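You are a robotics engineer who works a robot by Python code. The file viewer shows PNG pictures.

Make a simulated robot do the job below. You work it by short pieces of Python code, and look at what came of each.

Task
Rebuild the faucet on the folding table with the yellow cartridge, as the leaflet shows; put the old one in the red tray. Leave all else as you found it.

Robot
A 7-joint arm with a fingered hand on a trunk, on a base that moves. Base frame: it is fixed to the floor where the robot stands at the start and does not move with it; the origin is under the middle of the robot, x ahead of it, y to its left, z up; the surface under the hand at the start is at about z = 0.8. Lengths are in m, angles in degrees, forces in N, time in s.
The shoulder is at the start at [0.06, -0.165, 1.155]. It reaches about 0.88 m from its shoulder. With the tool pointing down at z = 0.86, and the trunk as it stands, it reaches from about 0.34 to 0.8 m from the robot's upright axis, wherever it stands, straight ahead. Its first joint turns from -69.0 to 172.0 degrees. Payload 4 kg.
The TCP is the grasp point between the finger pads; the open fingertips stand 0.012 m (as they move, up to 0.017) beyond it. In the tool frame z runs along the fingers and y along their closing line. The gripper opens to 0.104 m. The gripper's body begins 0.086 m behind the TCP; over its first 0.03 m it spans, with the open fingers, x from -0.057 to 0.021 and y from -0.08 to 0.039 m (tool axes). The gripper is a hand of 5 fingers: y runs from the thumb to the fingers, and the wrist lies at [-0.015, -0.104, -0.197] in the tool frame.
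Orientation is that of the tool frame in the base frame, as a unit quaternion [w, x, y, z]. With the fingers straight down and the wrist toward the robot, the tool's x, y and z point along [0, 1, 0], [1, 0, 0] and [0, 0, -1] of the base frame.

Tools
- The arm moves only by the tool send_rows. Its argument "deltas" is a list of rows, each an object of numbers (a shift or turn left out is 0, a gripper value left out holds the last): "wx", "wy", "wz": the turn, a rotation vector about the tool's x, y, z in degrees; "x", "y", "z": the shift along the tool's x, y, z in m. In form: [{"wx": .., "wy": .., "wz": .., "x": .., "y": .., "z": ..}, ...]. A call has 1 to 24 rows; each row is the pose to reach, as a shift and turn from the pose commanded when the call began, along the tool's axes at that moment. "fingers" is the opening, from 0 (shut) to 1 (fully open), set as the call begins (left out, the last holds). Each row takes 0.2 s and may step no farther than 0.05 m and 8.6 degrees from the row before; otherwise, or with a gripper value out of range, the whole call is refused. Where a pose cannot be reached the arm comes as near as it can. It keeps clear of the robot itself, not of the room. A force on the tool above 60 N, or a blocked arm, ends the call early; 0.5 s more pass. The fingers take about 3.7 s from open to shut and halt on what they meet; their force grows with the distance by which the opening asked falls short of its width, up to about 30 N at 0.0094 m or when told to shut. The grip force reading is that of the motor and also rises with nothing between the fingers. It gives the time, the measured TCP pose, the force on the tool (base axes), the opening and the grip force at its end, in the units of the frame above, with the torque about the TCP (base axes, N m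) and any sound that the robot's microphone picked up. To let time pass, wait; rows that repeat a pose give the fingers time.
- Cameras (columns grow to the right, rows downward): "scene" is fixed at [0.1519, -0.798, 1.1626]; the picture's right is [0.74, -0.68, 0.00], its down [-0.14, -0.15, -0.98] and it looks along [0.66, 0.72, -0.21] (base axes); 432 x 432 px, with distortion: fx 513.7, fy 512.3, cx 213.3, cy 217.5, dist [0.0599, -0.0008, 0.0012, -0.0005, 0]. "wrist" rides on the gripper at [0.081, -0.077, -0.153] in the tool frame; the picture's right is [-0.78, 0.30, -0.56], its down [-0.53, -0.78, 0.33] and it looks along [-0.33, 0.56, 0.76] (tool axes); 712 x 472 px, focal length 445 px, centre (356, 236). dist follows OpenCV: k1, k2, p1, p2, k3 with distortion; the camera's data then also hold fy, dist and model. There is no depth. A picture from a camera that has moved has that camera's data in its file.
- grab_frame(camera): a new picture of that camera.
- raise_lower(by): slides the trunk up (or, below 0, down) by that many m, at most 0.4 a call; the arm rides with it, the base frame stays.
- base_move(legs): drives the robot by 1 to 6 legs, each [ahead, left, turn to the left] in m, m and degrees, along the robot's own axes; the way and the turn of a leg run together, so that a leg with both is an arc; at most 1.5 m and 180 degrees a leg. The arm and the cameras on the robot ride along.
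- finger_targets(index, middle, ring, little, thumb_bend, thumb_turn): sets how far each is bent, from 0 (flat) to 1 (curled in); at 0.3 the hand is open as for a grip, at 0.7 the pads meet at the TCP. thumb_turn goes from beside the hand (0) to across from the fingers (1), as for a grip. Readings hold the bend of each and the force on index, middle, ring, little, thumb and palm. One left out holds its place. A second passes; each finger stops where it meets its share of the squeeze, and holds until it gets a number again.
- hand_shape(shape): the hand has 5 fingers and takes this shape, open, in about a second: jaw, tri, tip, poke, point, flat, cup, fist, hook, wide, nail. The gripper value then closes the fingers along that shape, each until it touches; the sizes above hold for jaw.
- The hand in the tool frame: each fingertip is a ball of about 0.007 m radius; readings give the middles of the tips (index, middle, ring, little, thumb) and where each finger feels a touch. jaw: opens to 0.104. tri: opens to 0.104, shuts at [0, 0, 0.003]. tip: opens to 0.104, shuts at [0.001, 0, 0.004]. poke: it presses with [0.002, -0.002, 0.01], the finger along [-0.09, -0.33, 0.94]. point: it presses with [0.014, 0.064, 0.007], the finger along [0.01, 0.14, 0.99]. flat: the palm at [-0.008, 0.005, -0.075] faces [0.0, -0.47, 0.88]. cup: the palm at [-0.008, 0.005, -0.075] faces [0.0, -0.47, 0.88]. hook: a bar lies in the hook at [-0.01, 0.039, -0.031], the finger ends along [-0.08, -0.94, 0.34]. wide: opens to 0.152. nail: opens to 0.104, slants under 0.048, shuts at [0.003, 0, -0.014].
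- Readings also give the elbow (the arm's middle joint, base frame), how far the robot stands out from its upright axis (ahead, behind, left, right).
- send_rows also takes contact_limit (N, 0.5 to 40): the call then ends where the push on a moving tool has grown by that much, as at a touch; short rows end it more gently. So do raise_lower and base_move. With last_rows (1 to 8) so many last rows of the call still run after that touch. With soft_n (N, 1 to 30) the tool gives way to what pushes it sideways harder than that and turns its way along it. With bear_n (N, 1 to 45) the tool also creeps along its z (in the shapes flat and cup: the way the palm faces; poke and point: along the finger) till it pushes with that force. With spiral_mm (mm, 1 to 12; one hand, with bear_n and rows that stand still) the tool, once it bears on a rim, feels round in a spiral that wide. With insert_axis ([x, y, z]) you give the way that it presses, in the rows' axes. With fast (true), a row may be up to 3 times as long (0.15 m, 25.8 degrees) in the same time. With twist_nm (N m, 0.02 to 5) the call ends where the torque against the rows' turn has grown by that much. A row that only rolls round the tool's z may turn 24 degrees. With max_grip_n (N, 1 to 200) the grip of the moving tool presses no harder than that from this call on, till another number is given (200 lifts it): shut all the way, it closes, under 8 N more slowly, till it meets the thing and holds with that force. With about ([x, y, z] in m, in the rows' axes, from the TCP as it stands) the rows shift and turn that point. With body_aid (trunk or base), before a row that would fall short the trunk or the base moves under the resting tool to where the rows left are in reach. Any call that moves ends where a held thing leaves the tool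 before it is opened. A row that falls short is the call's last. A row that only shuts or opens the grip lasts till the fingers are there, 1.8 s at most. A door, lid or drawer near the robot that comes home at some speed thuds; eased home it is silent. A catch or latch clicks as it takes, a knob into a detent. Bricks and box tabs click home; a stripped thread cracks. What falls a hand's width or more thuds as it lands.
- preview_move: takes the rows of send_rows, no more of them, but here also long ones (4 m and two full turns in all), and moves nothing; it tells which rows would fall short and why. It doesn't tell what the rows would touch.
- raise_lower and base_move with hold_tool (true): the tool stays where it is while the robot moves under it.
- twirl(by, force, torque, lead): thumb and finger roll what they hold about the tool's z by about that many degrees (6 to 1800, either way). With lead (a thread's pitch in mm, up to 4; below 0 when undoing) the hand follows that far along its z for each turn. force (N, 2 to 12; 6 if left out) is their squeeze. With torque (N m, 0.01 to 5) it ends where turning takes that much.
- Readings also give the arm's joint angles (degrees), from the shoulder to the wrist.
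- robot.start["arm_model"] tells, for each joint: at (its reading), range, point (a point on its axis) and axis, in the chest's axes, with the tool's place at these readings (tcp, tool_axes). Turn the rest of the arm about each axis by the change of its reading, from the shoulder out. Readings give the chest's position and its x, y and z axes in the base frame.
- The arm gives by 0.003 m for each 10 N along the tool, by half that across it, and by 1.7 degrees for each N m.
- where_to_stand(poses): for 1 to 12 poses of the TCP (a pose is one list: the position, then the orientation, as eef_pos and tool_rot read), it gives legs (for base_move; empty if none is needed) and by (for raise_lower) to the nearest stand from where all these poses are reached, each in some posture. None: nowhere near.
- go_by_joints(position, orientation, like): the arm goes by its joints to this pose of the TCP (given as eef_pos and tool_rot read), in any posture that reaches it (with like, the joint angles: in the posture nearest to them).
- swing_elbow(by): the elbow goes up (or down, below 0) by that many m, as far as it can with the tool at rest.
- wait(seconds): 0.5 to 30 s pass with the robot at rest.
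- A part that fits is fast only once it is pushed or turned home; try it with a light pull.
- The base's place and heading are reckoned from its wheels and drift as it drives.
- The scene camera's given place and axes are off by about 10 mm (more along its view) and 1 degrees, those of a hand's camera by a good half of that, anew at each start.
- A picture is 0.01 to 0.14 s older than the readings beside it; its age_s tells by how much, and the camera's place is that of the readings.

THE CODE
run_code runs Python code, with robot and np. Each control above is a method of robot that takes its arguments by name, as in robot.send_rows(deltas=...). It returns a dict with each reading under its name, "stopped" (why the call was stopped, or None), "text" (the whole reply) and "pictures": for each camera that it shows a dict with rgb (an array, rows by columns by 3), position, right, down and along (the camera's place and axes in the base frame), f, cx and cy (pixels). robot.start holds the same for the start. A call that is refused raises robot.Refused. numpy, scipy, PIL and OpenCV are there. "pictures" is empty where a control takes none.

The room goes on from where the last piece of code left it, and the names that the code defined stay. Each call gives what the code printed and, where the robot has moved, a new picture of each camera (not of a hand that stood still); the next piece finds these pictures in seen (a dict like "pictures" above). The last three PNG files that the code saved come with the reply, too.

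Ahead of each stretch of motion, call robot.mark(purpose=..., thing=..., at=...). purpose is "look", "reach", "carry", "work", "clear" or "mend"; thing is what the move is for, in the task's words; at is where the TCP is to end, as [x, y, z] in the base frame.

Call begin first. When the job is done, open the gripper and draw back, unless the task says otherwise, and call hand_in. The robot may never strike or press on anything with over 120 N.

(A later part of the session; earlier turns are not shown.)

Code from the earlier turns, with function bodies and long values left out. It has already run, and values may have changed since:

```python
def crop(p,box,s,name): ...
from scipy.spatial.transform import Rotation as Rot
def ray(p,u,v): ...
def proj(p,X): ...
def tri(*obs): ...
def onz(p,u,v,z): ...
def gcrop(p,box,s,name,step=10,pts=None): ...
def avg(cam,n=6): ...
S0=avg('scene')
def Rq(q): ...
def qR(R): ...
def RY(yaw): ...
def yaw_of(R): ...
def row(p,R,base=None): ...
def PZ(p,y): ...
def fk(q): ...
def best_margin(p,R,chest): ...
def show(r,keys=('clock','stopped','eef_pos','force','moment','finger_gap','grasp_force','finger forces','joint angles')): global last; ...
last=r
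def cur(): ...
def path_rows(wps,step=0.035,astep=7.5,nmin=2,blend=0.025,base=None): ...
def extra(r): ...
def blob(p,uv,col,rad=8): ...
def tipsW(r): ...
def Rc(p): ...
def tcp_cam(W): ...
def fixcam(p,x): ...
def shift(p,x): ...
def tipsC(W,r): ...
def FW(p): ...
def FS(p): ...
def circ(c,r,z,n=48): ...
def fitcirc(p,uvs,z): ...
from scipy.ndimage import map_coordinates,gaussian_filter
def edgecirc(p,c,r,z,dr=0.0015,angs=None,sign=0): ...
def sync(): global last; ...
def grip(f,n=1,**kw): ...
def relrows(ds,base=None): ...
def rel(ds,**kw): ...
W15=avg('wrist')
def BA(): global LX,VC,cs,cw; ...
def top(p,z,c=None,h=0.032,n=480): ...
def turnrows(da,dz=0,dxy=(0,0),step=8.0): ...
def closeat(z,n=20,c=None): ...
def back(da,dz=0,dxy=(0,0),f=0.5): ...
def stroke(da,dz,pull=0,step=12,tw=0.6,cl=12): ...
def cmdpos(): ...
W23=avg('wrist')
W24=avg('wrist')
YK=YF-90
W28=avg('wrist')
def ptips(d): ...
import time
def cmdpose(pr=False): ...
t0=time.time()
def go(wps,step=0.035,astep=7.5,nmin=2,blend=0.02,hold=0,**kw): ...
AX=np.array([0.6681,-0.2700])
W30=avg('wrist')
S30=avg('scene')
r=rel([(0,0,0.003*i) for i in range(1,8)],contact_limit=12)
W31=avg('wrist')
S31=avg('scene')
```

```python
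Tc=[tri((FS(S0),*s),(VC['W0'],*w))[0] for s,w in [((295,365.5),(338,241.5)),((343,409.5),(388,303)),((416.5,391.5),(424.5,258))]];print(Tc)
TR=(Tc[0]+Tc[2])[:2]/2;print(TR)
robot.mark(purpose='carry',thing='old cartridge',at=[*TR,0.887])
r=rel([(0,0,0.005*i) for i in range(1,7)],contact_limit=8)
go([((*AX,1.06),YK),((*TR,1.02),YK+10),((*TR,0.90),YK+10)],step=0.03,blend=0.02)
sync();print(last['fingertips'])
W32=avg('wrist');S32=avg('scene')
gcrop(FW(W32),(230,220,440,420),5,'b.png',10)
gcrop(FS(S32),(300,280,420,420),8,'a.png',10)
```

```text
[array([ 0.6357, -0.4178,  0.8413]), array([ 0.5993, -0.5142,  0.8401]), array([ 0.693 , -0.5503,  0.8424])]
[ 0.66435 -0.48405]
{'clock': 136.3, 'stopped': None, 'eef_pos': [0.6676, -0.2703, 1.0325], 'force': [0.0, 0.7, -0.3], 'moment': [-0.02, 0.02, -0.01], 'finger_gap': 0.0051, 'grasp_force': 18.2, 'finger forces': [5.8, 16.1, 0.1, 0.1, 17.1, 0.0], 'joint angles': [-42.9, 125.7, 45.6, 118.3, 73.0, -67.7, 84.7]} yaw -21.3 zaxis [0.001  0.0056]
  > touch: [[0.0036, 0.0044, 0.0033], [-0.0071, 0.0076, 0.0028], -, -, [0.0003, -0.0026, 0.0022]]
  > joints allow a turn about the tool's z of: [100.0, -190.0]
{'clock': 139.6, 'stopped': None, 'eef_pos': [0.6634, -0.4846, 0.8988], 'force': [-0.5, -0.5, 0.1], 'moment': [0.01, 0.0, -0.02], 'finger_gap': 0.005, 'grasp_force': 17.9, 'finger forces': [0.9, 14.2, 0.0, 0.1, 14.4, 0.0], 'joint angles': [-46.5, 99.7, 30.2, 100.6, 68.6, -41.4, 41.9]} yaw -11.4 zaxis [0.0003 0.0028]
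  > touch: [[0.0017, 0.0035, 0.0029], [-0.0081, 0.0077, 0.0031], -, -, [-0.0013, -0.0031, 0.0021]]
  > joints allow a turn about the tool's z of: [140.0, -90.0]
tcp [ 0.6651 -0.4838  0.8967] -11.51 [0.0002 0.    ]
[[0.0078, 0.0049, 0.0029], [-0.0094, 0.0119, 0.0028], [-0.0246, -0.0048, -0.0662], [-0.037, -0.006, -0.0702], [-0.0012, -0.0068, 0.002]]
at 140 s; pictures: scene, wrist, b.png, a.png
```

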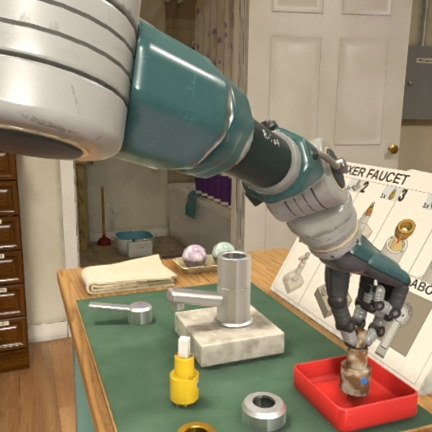

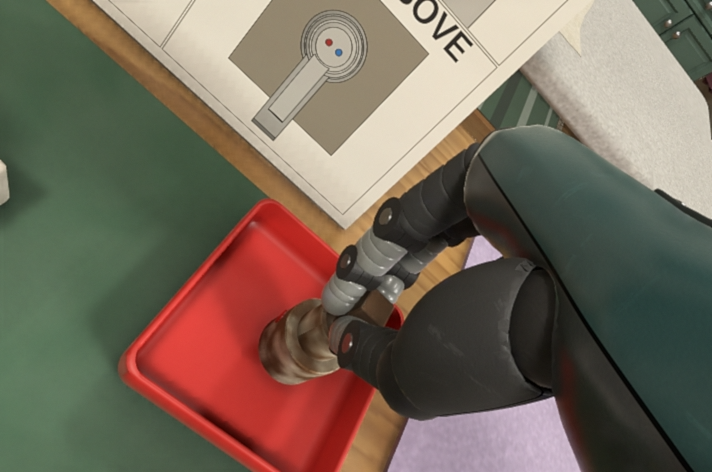

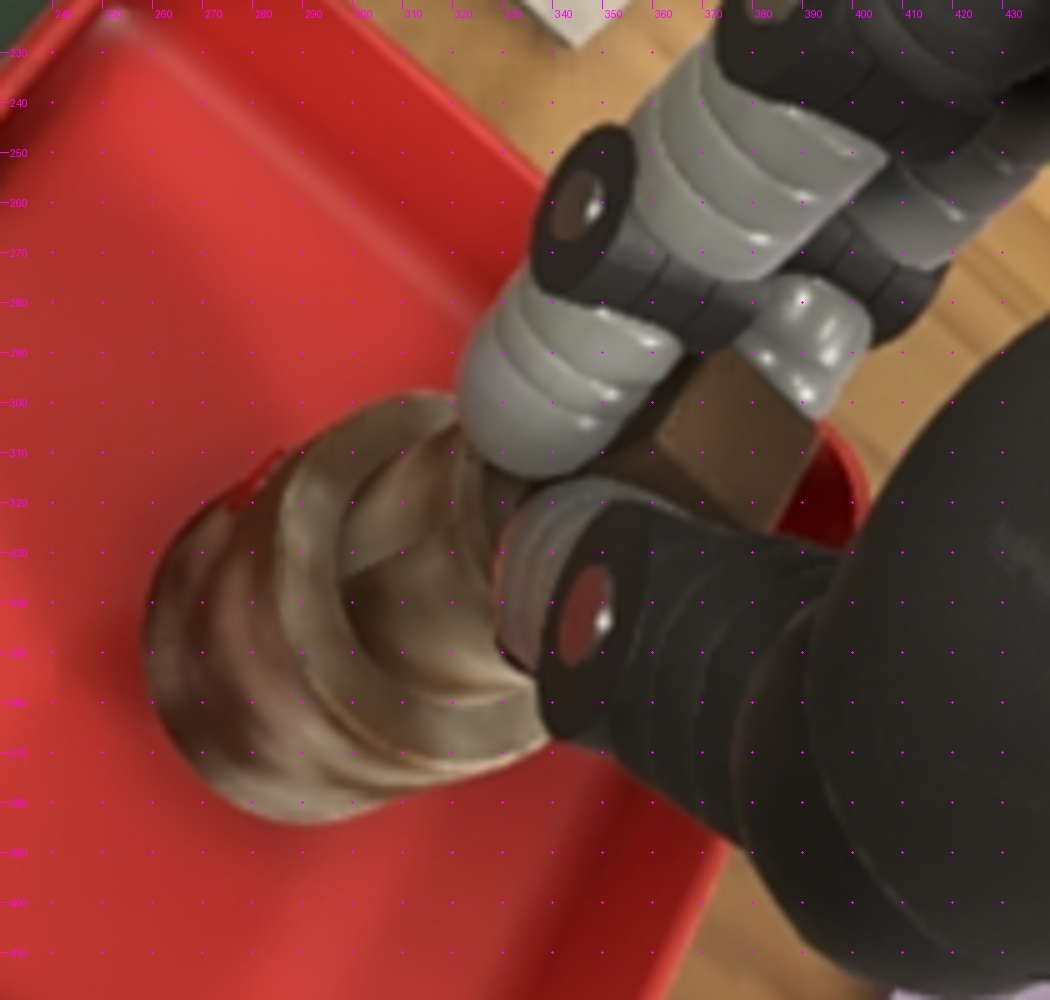

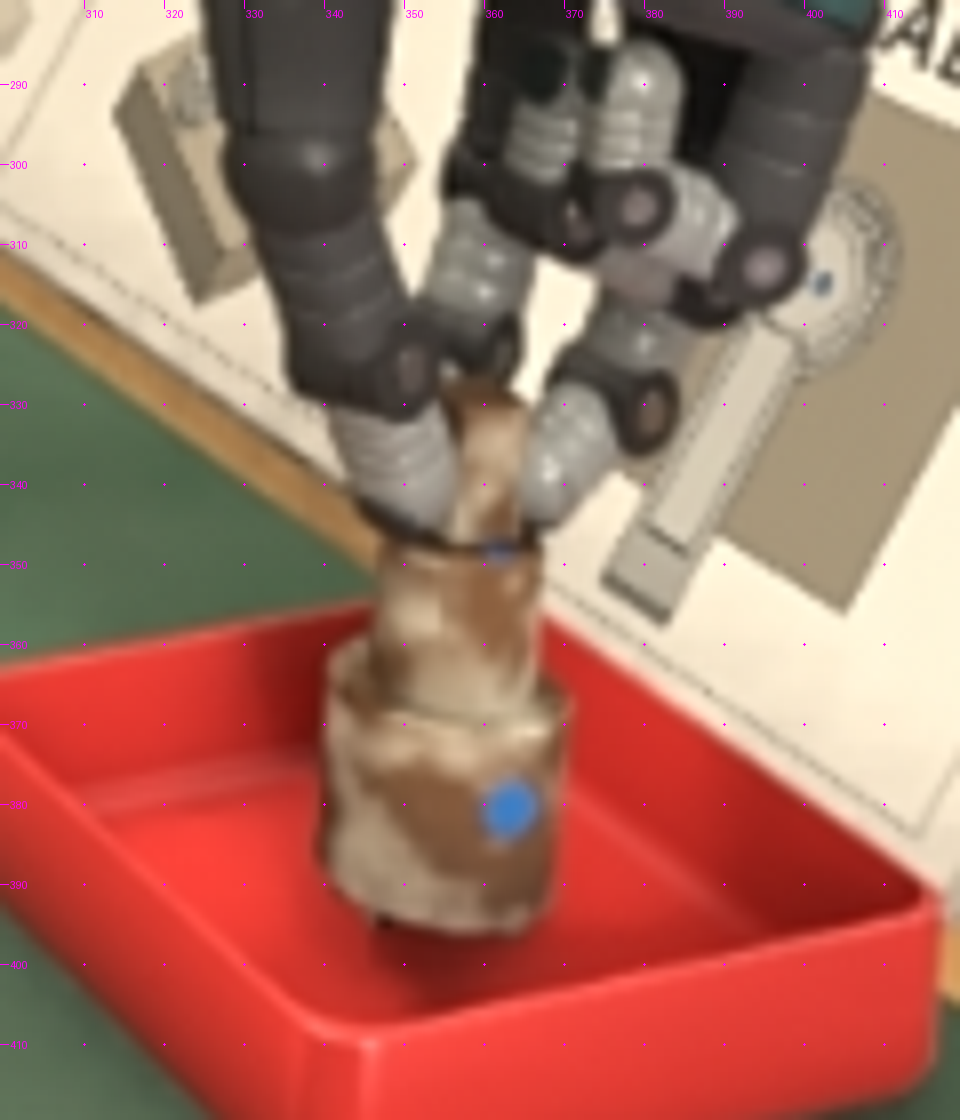

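```python
r=rel([(0,0,-0.002*i) for i in range(1,11)],contact_limit=2.5);pT,_=sync()
if r['stopped']:
    robot.mark(purpose='clear',thing='old cartridge',at=[*TR,0.96])
    grip(0.38)
S33=avg('scene');gcrop(FS(S33),(300,280,420,420),8,'a.png',10)
```

```text
{'clock': 141.5, 'stopped': "stopped in row 7: the force on the tool changed by as much as was asked; the commanded pose now lies on the row's line, as far along as the tool got", 'eef_pos': [0.6659, -0.4845, 0.8877], 'force': [-0.3, -0.1, -0.2], 'moment': [0.01, 0.02, -0.02], 'finger_gap': 0.0051, 'grasp_force': 18.5, 'finger forces': [7.0, 17.9, 0.0, 0.1, 15.8, 0.0], 'joint angles': [-46.9, 100.9, 28.2, 100.0, 68.0, -39.1, 43.4]} yaw -11.4 zaxis [0.0003 0.0028]
  > touch: [[0.0034, 0.0043, 0.0028], [-0.0048, 0.0078, 0.0034], -, -, [-0.0006, -0.0033, 0.0022]]
  > joints allow a turn about the tool's z of: [130.0, -80.0]
  > stopped in row 7: the force on the tool changed by as much as was asked; the commanded pose now lies on the row's line, as far along as the tool got
tcp [ 0.666  -0.4817  0.8877] -11.5 [-0.0008 -0.0007]
{'clock': 143.2, 'stopped': None, 'eef_pos': [0.6658, -0.4845, 0.8877], 'force': [0.2, 0.4, 0.1], 'moment': [-0.02, -0.02, 0.03], 'finger_gap': 0.0404, 'grasp_force': 0.0, 'finger forces': [0.0, 0.0, 0.0, 0.0, 0.0, 0.0], 'joint angles': [-46.9, 100.9, 28.2, 100.0, 68.0, -39.1, 43.4]} yaw -11.4 zaxis [0.0003 0.0028]
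  > mean force: [-0.06, -0.07, 0.11]
  > joints allow a turn about the tool's z of: [130.0, -80.0]
[[0.0086, 0.0266, 0.004], [-0.0087, 0.0271, 0.0041], [-0.0253, -0.0074, -0.0562], [-0.0359, -0.0077, -0.0635], [-0.0001, -0.0274, 0.0026]]
at 143 s; pictures: scene, wrist, a.png
```

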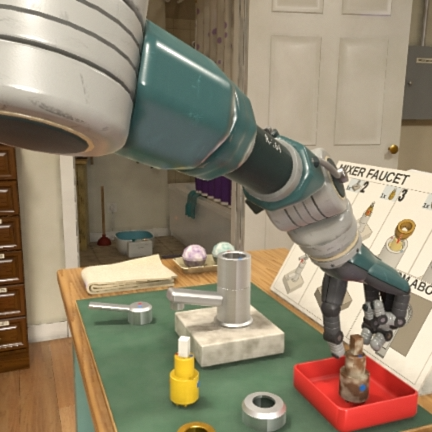

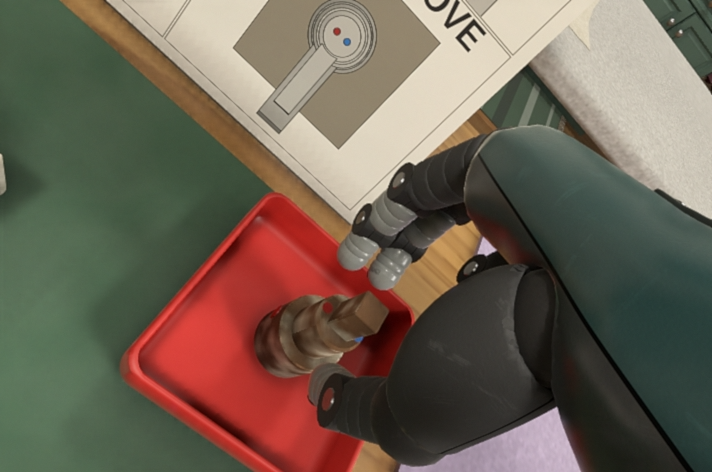

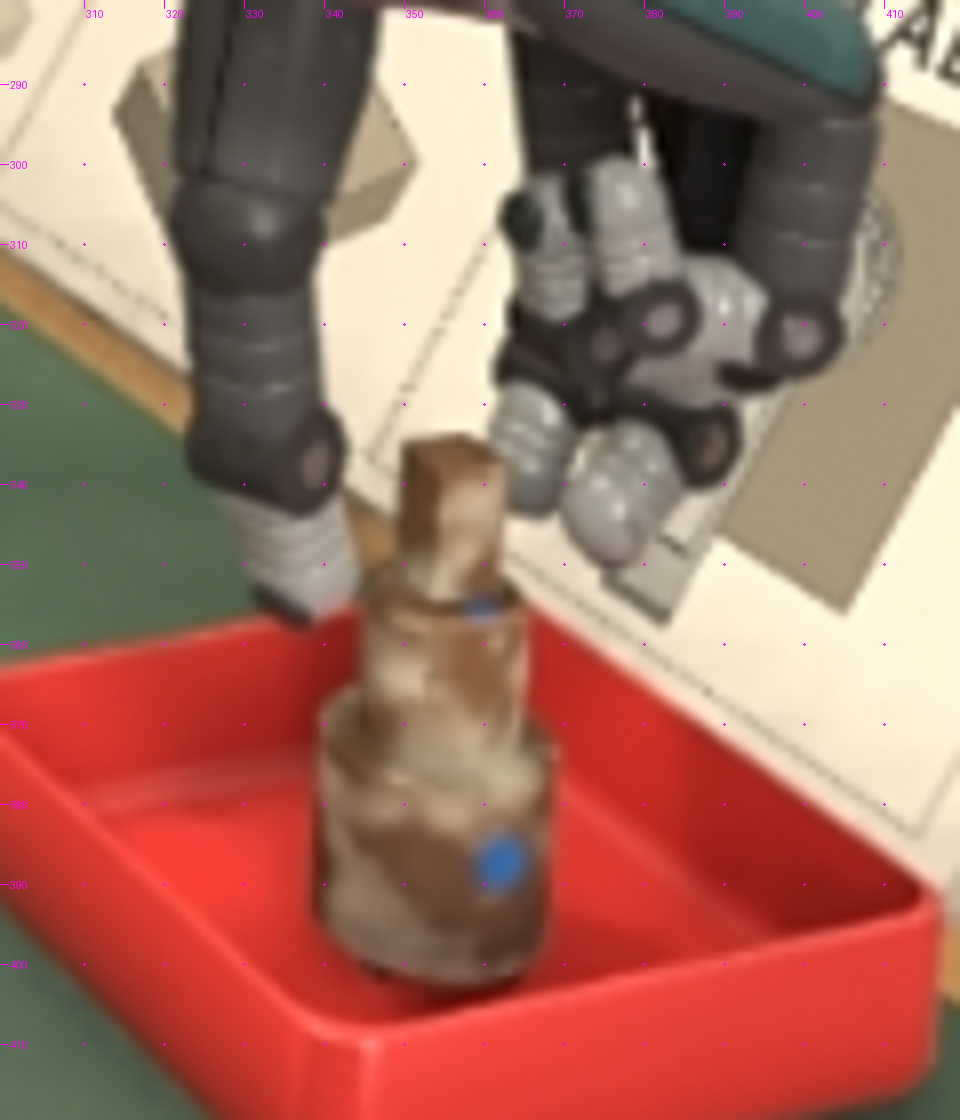

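```python
CN=np.array([0.5085,-0.3475]);YP=35
c=cmdpose()[0]
robot.mark(purpose='reach',thing='yellow cartridge',at=[*CN,0.869])
go([((c[0]-0.002,c[1],0.955),YK+14),((*CN,0.95),YP),((*CN,0.915),YP)],step=0.035,blend=0.02,fingers=0.4)
sync()
W34=avg('wrist');S34=avg('scene');r34=last
def cartpts(c,z0,yaw,R=None):
    """model points; z0 = stem top"""
    P=[circ((0,0),0.0115,-0.0228,32),circ((0,0),0.0175,-0.0445,40),circ((0,0),0.0175,-0.0755,40)]
    s=0.0058;t=np.linspace(-s,s,6)
    sq=np.array([(a,b,0) for a in t for b in(-s,s)]+[(b,a,0) for a in t for b in(-s,s)]+[(0.0091,0,-0.0216),(-0.0091,0,-0.0216)])
    P=np.vstack(P+[Rot.from_euler('z',yaw,degrees=True).apply(sq)])
    if R is not None:P=R.apply(P)
    return P+[c[0],c[1],z0]
pts=cartpts(CN,0.894,123.8)
gcrop(FW(W34),(220,270,380,420),7,'b.png',10,pts=proj(FW(W34),pts))
gcrop(FS(S34),(150,310,220,412),10,'a.png',5,pts=proj(FS(S34),pts))
```

```text
{'clock': 145.6, 'stopped': None, 'eef_pos': [0.5088, -0.3463, 0.9134], 'force': [0.3, 0.2, -0.1], 'moment': [-0.02, 0.01, -0.01], 'finger_gap': 0.0418, 'grasp_force': 0.1, 'finger forces': [0.1, 0.0, 0.0, 0.1, 0.0, 0.0], 'joint angles': [-37.8, 66.6, 40.2, 130.0, 82.9, -65.5, -12.3]} yaw 35.0 zaxis [ 0.0017 -0.0054]
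  > joints allow a turn about the tool's z of: [50.0, -190.0]
tcp [ 0.5089 -0.3462  0.914 ] 34.92 [ 0.0034 -0.0044]
at 146 s; pictures: scene, wrist, b.png, a.png
```

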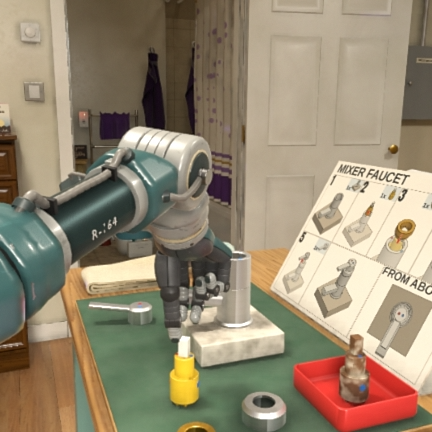

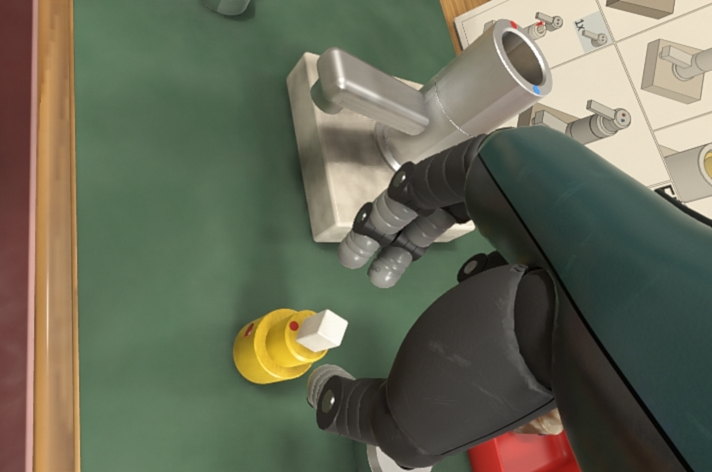

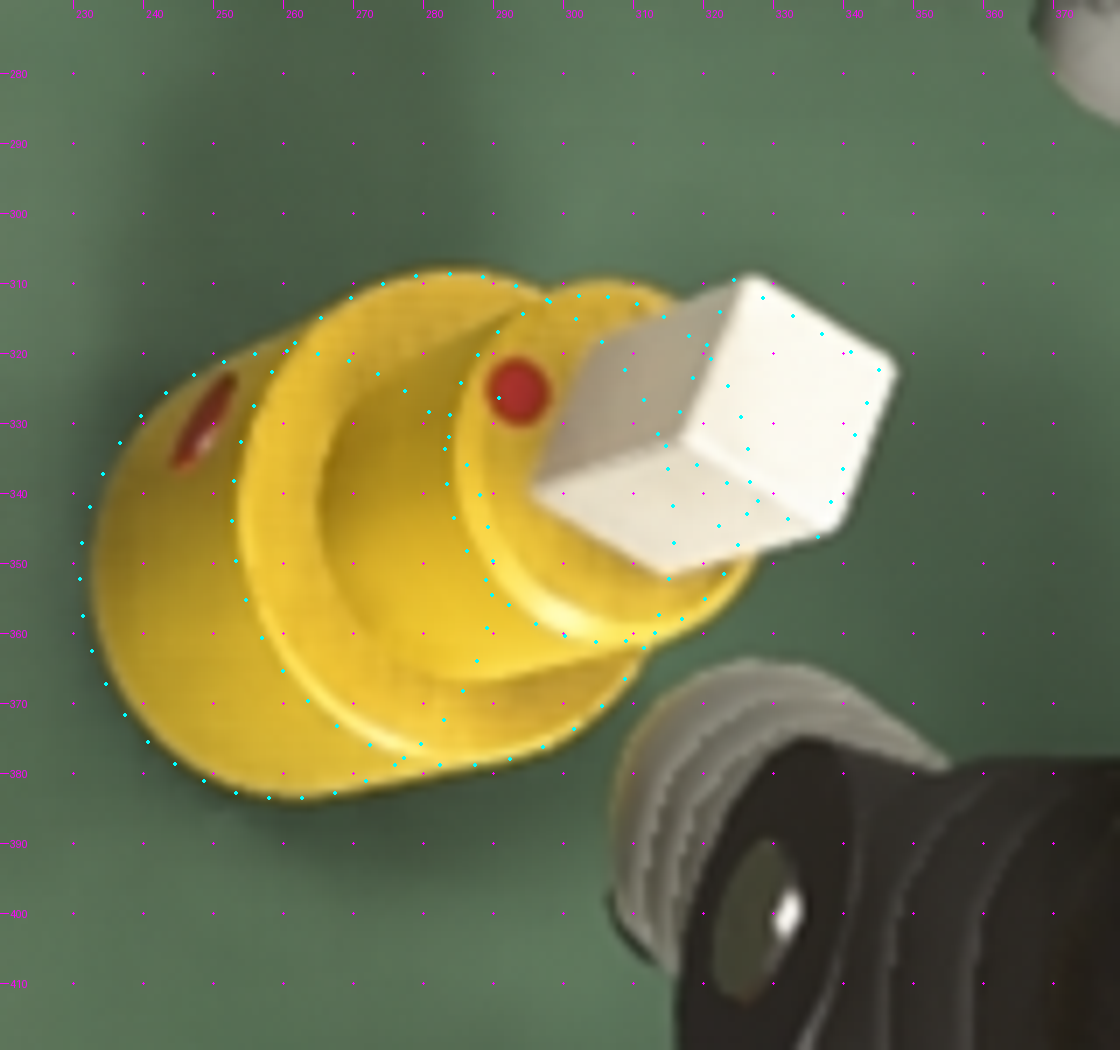

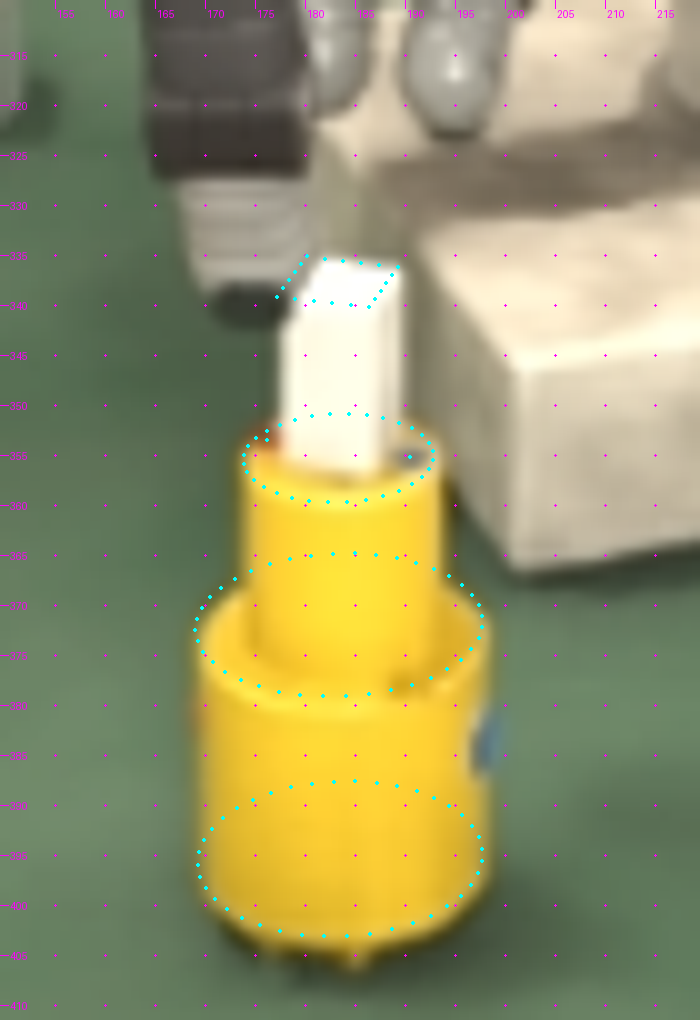

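```python
CN=np.array([0.5092,-0.3477])
go([((*CN,0.8695),YP)],step=0.014,fingers=0.34)
p,R=sync()
W35=avg('wrist');S35=avg('scene');r35=last
rd=blob(W35,proj(FW(W35),cartpts(CN,0.894,123.8)[-2]),'r',10);X=onz(FW(W35),*rd,0.8724);cc=X[:2]-0.0091*np.array([np.cos(np.radians(123.8)),np.sin(np.radians(123.8))]);print(rd,cc,R.inv().apply([*cc,0.8724]-p))
pts=cartpts(CN,0.894,123.8)
gcrop(FW(W35),(260,240,420,400),7,'b.png',10,pts=proj(FW(W35),pts))
gcrop(FS(S35),(150,310,220,412),10,'a.png',5,pts=proj(FS(S35),tipsW(last)))
```

```text
{'clock': 147.1, 'stopped': None, 'eef_pos': [0.5091, -0.347, 0.8711], 'force': [0.3, 0.4, 0.0], 'moment': [0.0, 0.0, -0.02], 'finger_gap': 0.0342, 'grasp_force': 0.1, 'finger forces': [0.0, 0.1, 0.1, 0.0, 0.0, 0.1], 'joint angles': [-39.8, 66.2, 33.7, 127.9, 78.7, -58.5, -14.2]} yaw 35.0 zaxis [ 0.0008 -0.0027]
  > joints allow a turn about the tool's z of: [90.0, -190.0]
tcp [ 0.5086 -0.3465  0.8703] 34.86 [ 0.0006 -0.0036]
(np.float64(341.14), np.float64(306.06)) [ 0.50846229 -0.34766196] [-0.0008248  -0.00079547 -0.0021436 ]
at 147 s; pictures: scene, wrist, b.png, a.png
```

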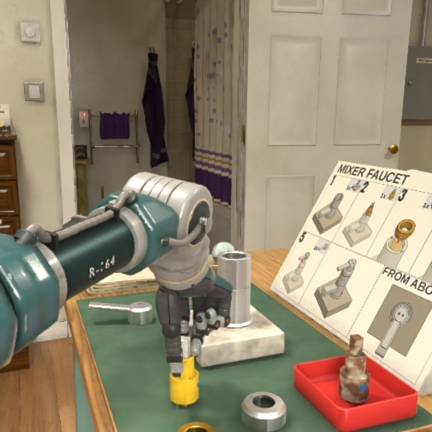

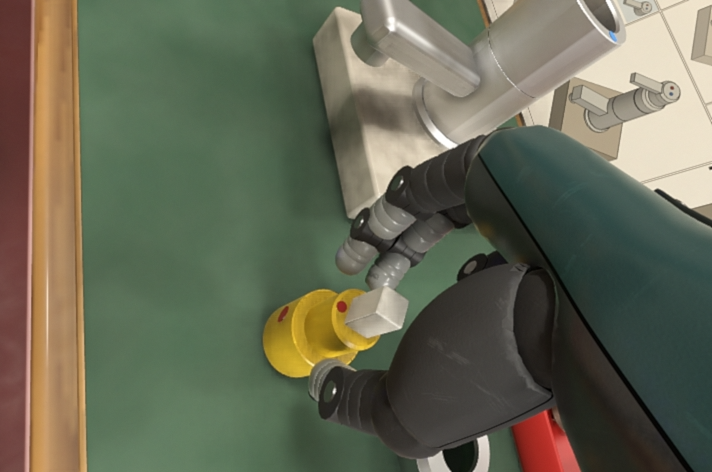

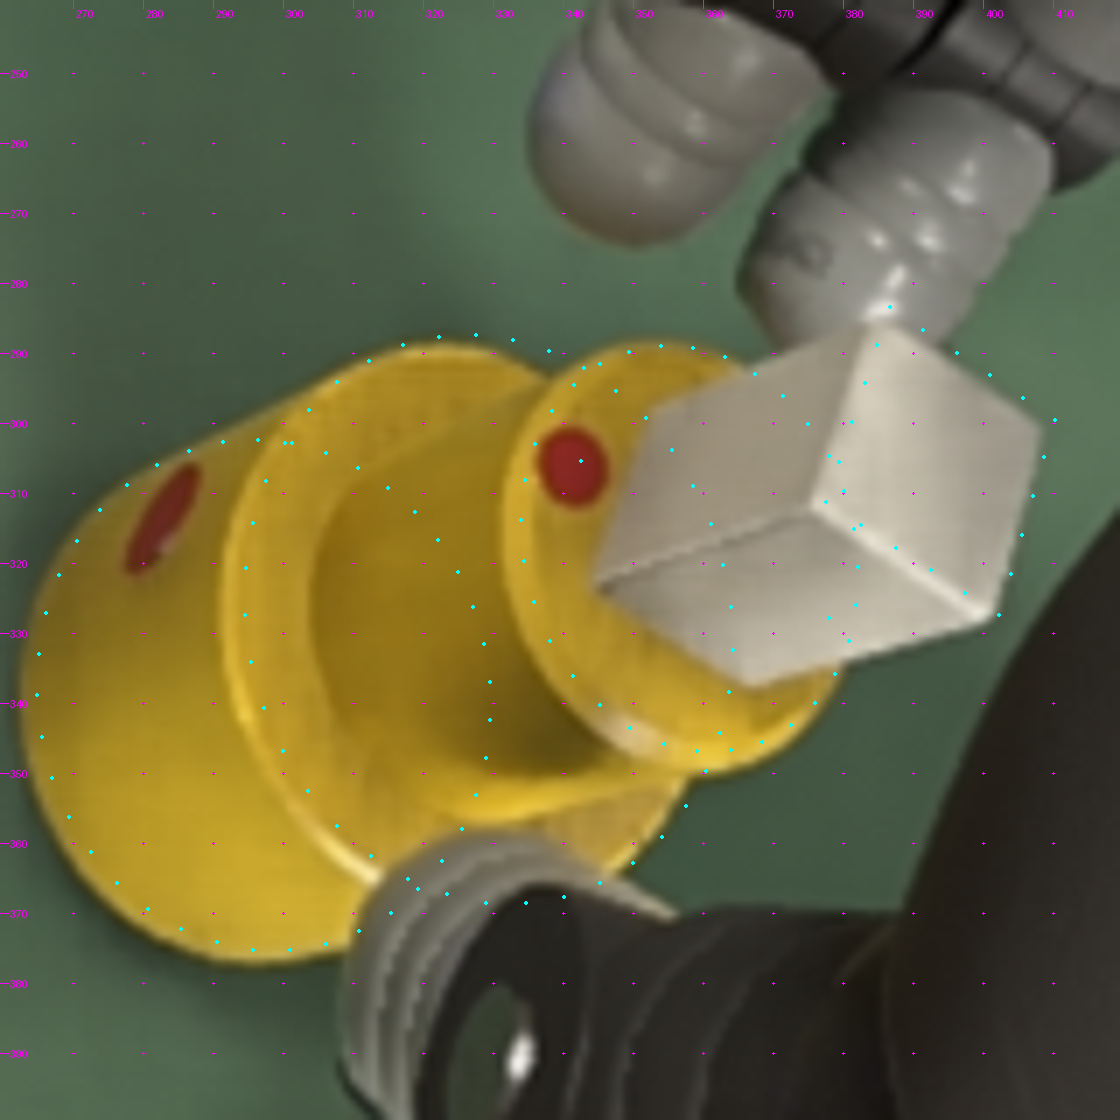

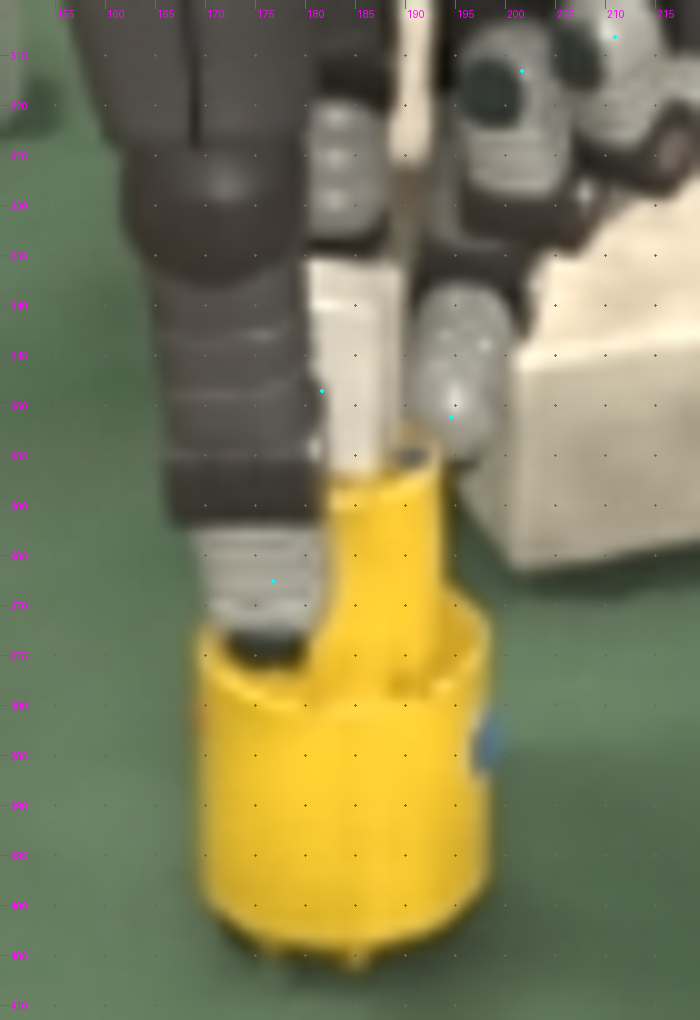

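```python
d=dict(x=-0.0007,y=-0.0006,z=0.0014)
r=robot.send_rows(deltas=[d]*6,fingers=0,max_grip_n=12);show(r);extra(r);print(r['fingertips'])
time.sleep(1.0)
pP,RP=sync()
W36=avg('wrist');S36=avg('scene');r36=last
gcrop(FW(W36),(260,240,420,400),7,'b.png',10,pts=proj(FW(W36),pts))
gcrop(FS(S36),(150,310,220,412),10,'a.png',5,pts=proj(FS(S36),pts))
```

```text
{'clock': 148.8, 'stopped': None, 'eef_pos': [0.5086, -0.3483, 0.8684], 'force': [-0.6, 1.3, -0.1], 'moment': [-0.05, 0.0, 0.01], 'finger_gap': 0.0182, 'grasp_force': 8.2, 'finger forces': [3.6, 3.5, 0.1, 0.0, 7.3, 0.0], 'joint angles': [-39.9, 66.0, 33.5, 127.7, 78.7, -58.3, -14.7]} yaw 35.0 zaxis [ 0.0008 -0.0027]
  > mean force: [-0.15, 0.05, 0.15]
  > touch: [[0.0063, 0.0116, 0.0041], [-0.006, 0.0125, 0.003], -, -, [-0.0007, -0.0092, 0.0026]]
  > joints allow a turn about the tool's z of: [100.0, -190.0]
[[0.0088, 0.0164, 0.0042], [-0.0087, 0.017, 0.0044], [-0.0246, -0.0068, -0.0606], [-0.0361, -0.0089, -0.0664], [0.0, -0.0153, 0.0038]]
tcp [ 0.5092 -0.3486  0.8682] 34.96 [ 0.0014 -0.003 ]
at 149 s; pictures: scene, wrist, b.png, a.png
```

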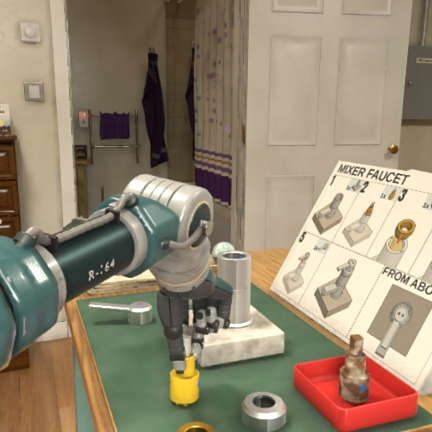

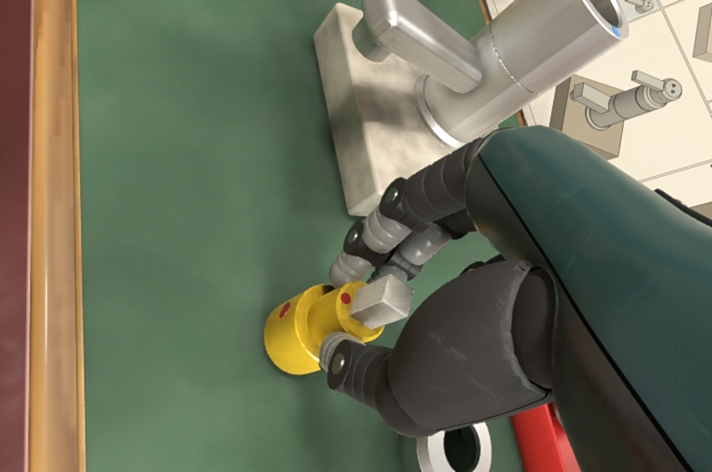

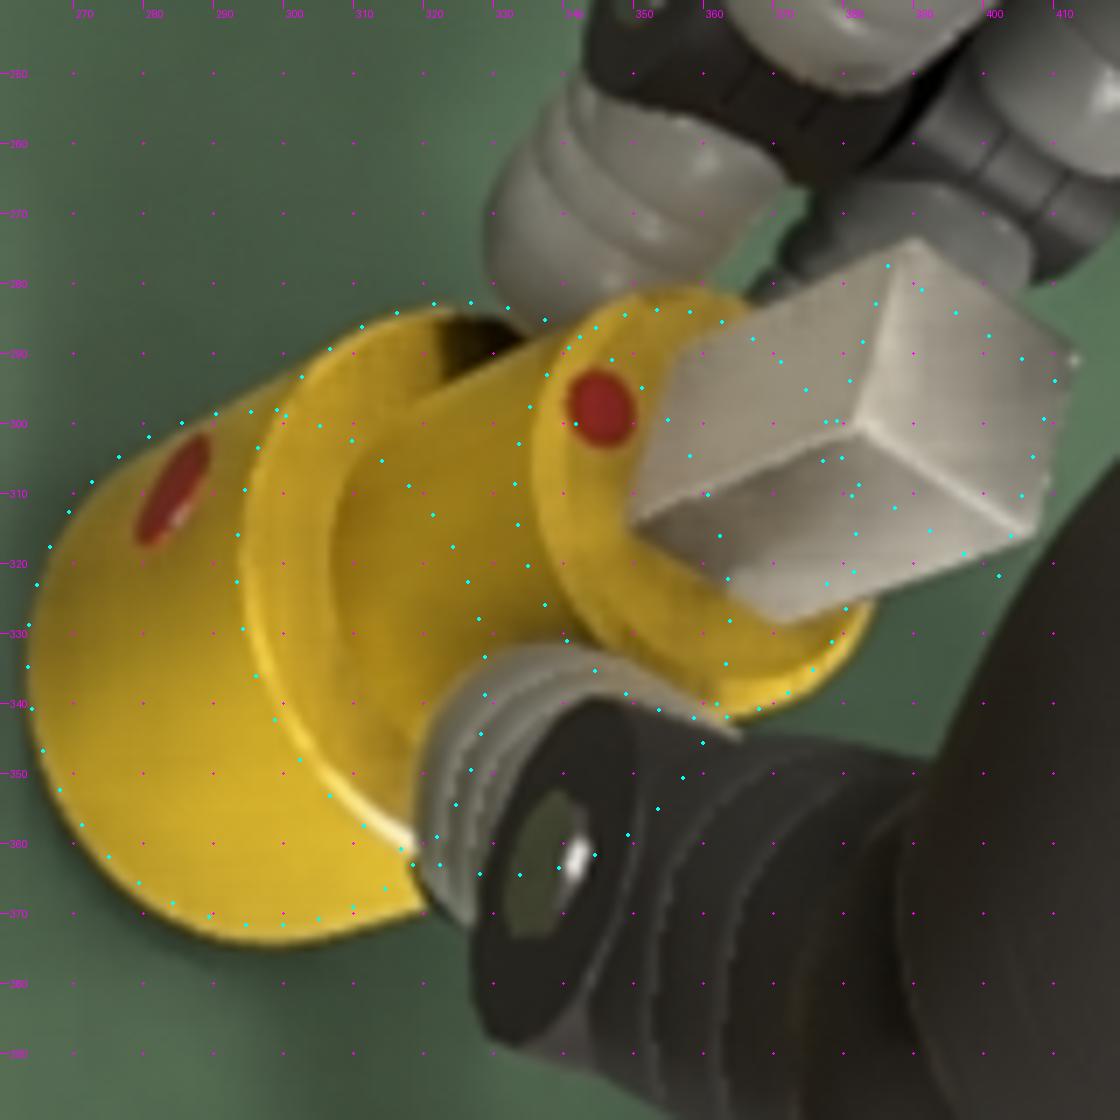

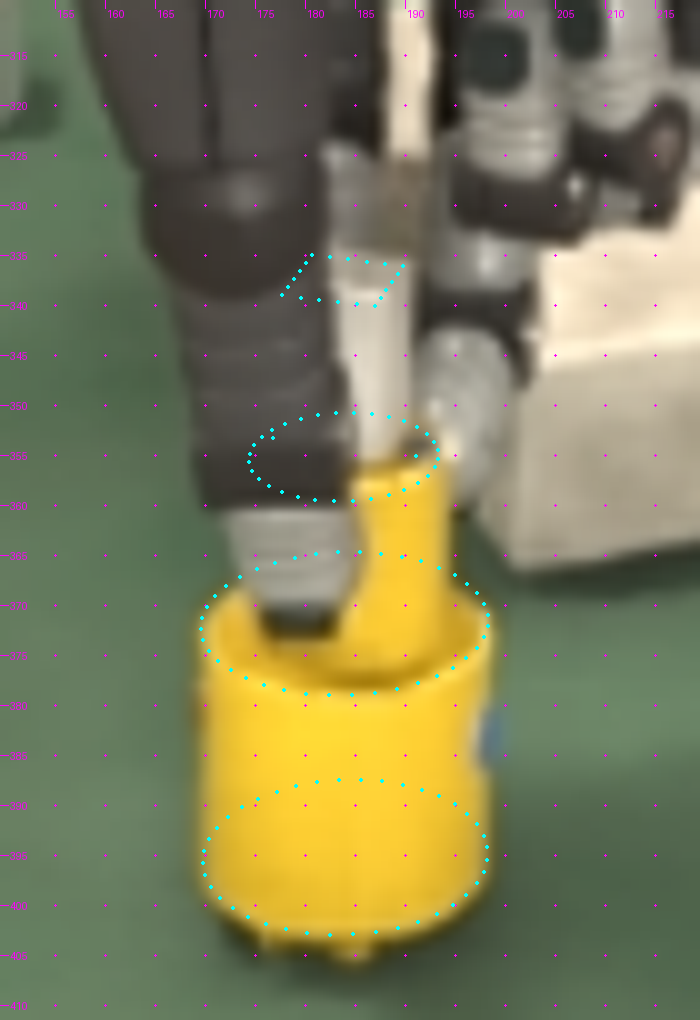

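```python
c=cmdpose()[0]
robot.mark(purpose='carry',thing='yellow cartridge',at=[*AX,0.9645])
go([((c[0],c[1],0.95),YP-5),((0.58,-0.315,1.035),5),((*AX,1.035),YP-55),((*AX,1.018),YP-55)],step=0.028,blend=0.02)
p,R=sync();print(last['fingertips'])
W37=avg('wrist',8);S37=avg('scene',8);r37=last
pts=cartpts(p[:2],p[2]+0.0257,68.8)
rim=np.vstack([circ(AX,0.019,0.952),circ(AX,0.025,0.952)])
gcrop(FW(W37),(230,250,430,410),6,'b.png',10)
gcrop(FS(S37),(200,180,270,270),12,'a.png',5,pts=proj(FS(S37),np.vstack([pts,rim])))
```

```text
{'clock': 151.9, 'stopped': None, 'eef_pos': [0.6687, -0.2712, 1.0166], 'force': [-0.6, 0.7, -0.2], 'moment': [0.02, -0.04, -0.04], 'finger_gap': 0.0173, 'grasp_force': 12.2, 'finger forces': [4.7, 5.1, 0.1, 0.0, 9.9, 0.0], 'joint angles': [-44.9, 125.1, 45.1, 118.9, 70.1, -66.1, 85.2]} yaw -20.2 zaxis [0.0061 0.0018]
  > touch: [[0.0064, 0.0119, 0.0046], [-0.0062, 0.0133, 0.0035], -, -, [-0.0014, -0.0099, 0.0041]]
  > joints allow a turn about the tool's z of: [100.0, -180.0]
tcp [ 0.6703 -0.2709  1.0173] -20.21 [0.0041 0.0022]
[[0.0088, 0.0164, 0.0042], [-0.0087, 0.017, 0.0044], [-0.0249, -0.0038, -0.0655], [-0.0371, -0.0058, -0.0712], [0.0, -0.0153, 0.0038]]
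at 152 s; pictures: scene, wrist, b.png, a.png
```

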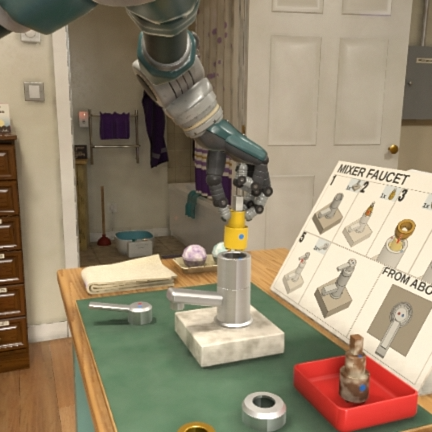

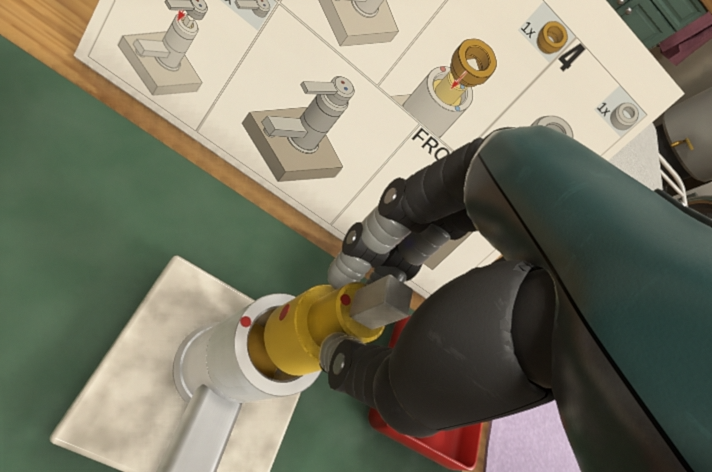

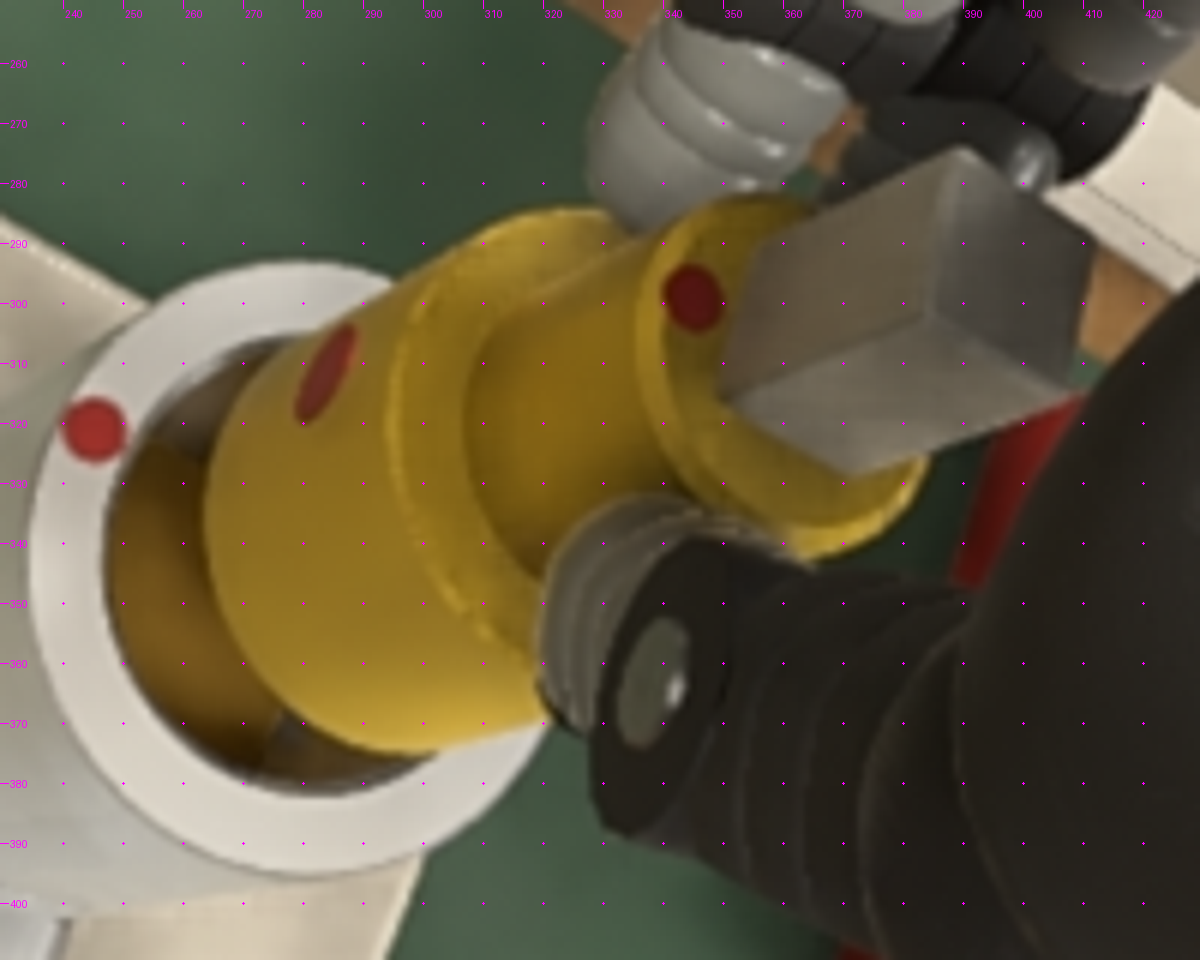

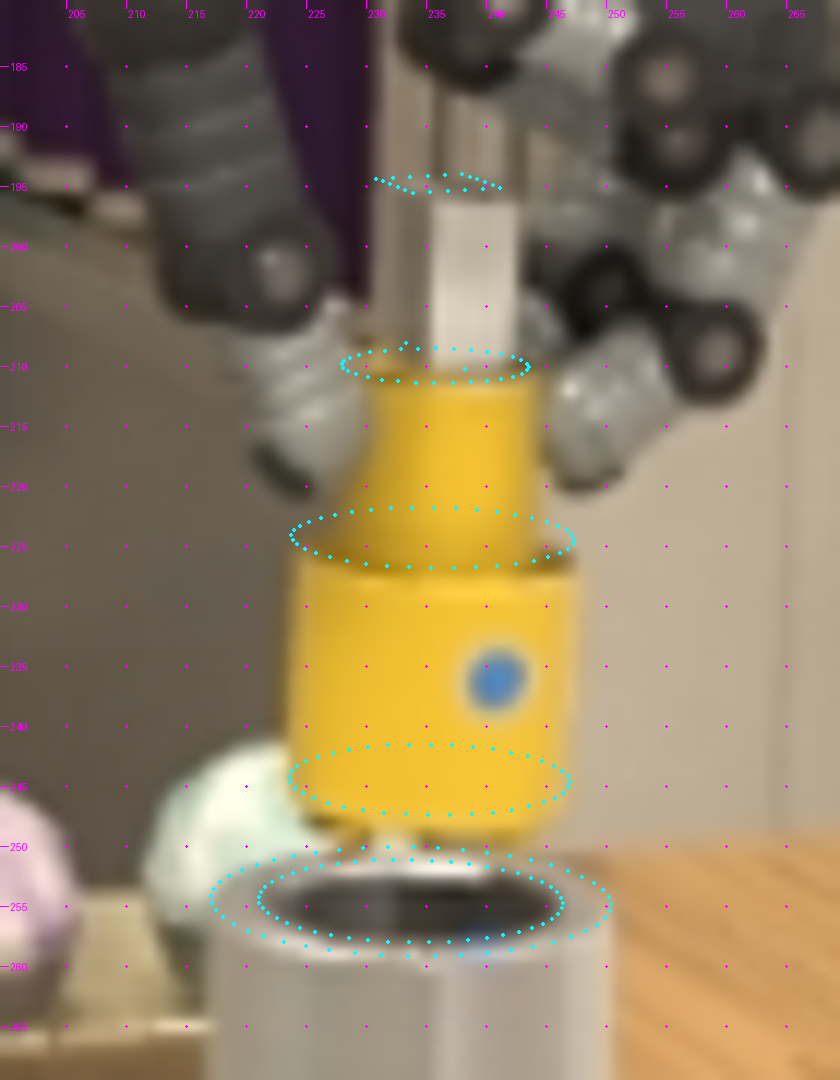

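```python
# model of the cartridge from the picture in which it stood upright
ref=FW(W35);c0=np.array([0.50846,-0.34766,0.8724]);Rref=Rot.from_euler('z',123.8,degrees=True)
def onzf(p,u,v,z):
    o,d=ray(p,u,v);return o+d*(z-o[2])/d[2]
F35=[(383.5,285.3,.8935),(401,328.5,.8935),(375.5,312,.8935),(344.3,323.3,.8722),(367,337.8,.8722),(*blob(W35,(341,306),'r',9),.8724)]
MP=[onzf(ref,*f) for f in F35]
sd=blob(W35,(283,313),'r',11)
zs=np.linspace(0.825,0.848,200);zz=zs[np.argmin([abs(np.linalg.norm(onzf(ref,*sd,z)[:2]-c0[:2])-0.0179) for z in zs[:140]])];MP.append(onzf(ref,*sd,zz))
MP=Rref.inv().apply(np.array(MP)-c0);print(MP.round(4))
def outline(W,cen,angs,r0,r1):
    g=W['rgb'].astype(float);s=g[...,0]-g[...,2];s2=g.sum(2);o=[]
    for a in np.radians(angs):
        rs=np.linspace(r0,r1,81);u=cen[0]+rs*np.cos(a);v=cen[1]+rs*np.sin(a)
        d=np.gradient(gaussian_filter(map_coordinates(s,[v,u],order=1),3));i=d.argmin();o.append((u[i],v[i]))
    return np.array(o)
ob=outline(W35,(295,341),range(95,215,12),28,42)
for z in(0.817,0.8185,0.820):print(z,fitcirc(ref,ob,z))
o37=outline(W37,(296,339),range(95,215,12),28,42)
F37=np.array([(389.7,274),(407.5,316.3),(383,301),(349.2,315),(371.5,329),blob(W37,(345,299),'r',9),blob(W37,(284,312),'r',11)]);print(F37[-2:])
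g=S37['rgb'].astype(float);sy=g[...,0]-g[...,2]
def edges(img,v,ul,ur,w=3):
    o=[]
    for u0,sg in((ul,1),(ur,-1)):
        us=np.linspace(u0-w,u0+w,61);pr=map_coordinates(img,[np.full(61,v),us],order=3);d=np.abs(np.gradient(pr))**2;o.append((us*d).sum()/d.sum())
    return np.round(o,2)
for v in(229,232,235,238,241,244):print(v,edges(g[...,2],v,223.7,247.3))
bd=blob(S37,(241,236),'b',4);print(bd)
print('rim',edgecirc(FW(W37),AX,0.019,0.952,0.002,sign=1,angs=range(40,200,10))[0],edgecirc(FW(W37),AX,0.025,0.952,0.002,sign=-1,angs=range(0,200,10))[0],onz(FW(W37),*blob(W37,(245,321),'r',8),0.952))
for v in(262,270,285,292):print(v,edges(g.sum(2),v,217,250.3),proj(FS(S37),[*AX,0.952-(v-254.5)*0.0016]))
```

```text
[[ 0.006  -0.0053  0.0211]
 [-0.0062  0.0056  0.0211]
 [ 0.0057  0.0056  0.0211]
 [ 0.0051  0.0054 -0.0002]
 [-0.0063  0.0056 -0.0002]
 [ 0.0091 -0.      0.    ]
 [ 0.0179  0.0003 -0.0353]]
0.817 (array([ 0.5085, -0.348 ]), np.float64(0.0176), np.float64(0.0001))
0.8185 (array([ 0.5077, -0.3478]), np.float64(0.0174), np.float64(0.0001))
0.82 (array([ 0.5069, -0.3476]), np.float64(0.0173), np.float64(0.0001))
[[344.61 299.19]
 [285.13 310.7 ]]
229 [224.55 247.2 ]
232 [224.15 246.91]
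235 [223.52 245.99]
238 [223.51 246.46]
241 [223.69 246.26]
244 [223.34 246.22]
(np.float64(240.92), np.float64(236.22))
rim (array([ 0.6691, -0.2694]), np.float64(0.0188), np.float64(0.0008)) (array([ 0.6696, -0.2696]), np.float64(0.0252), np.float64(0.0001)) [ 0.6776 -0.2489  0.952 ]
262 [216.01 250.42] [233.61297257 262.17586813]
270 [216.6  250.54] [233.50503249 270.31014212]
285 [216.5  250.09] [233.30568978 285.43256339]
292 [216.66 249.84] [233.21398464 292.43364111]
at 152 s; pictures: none, as the robot has not moved
```

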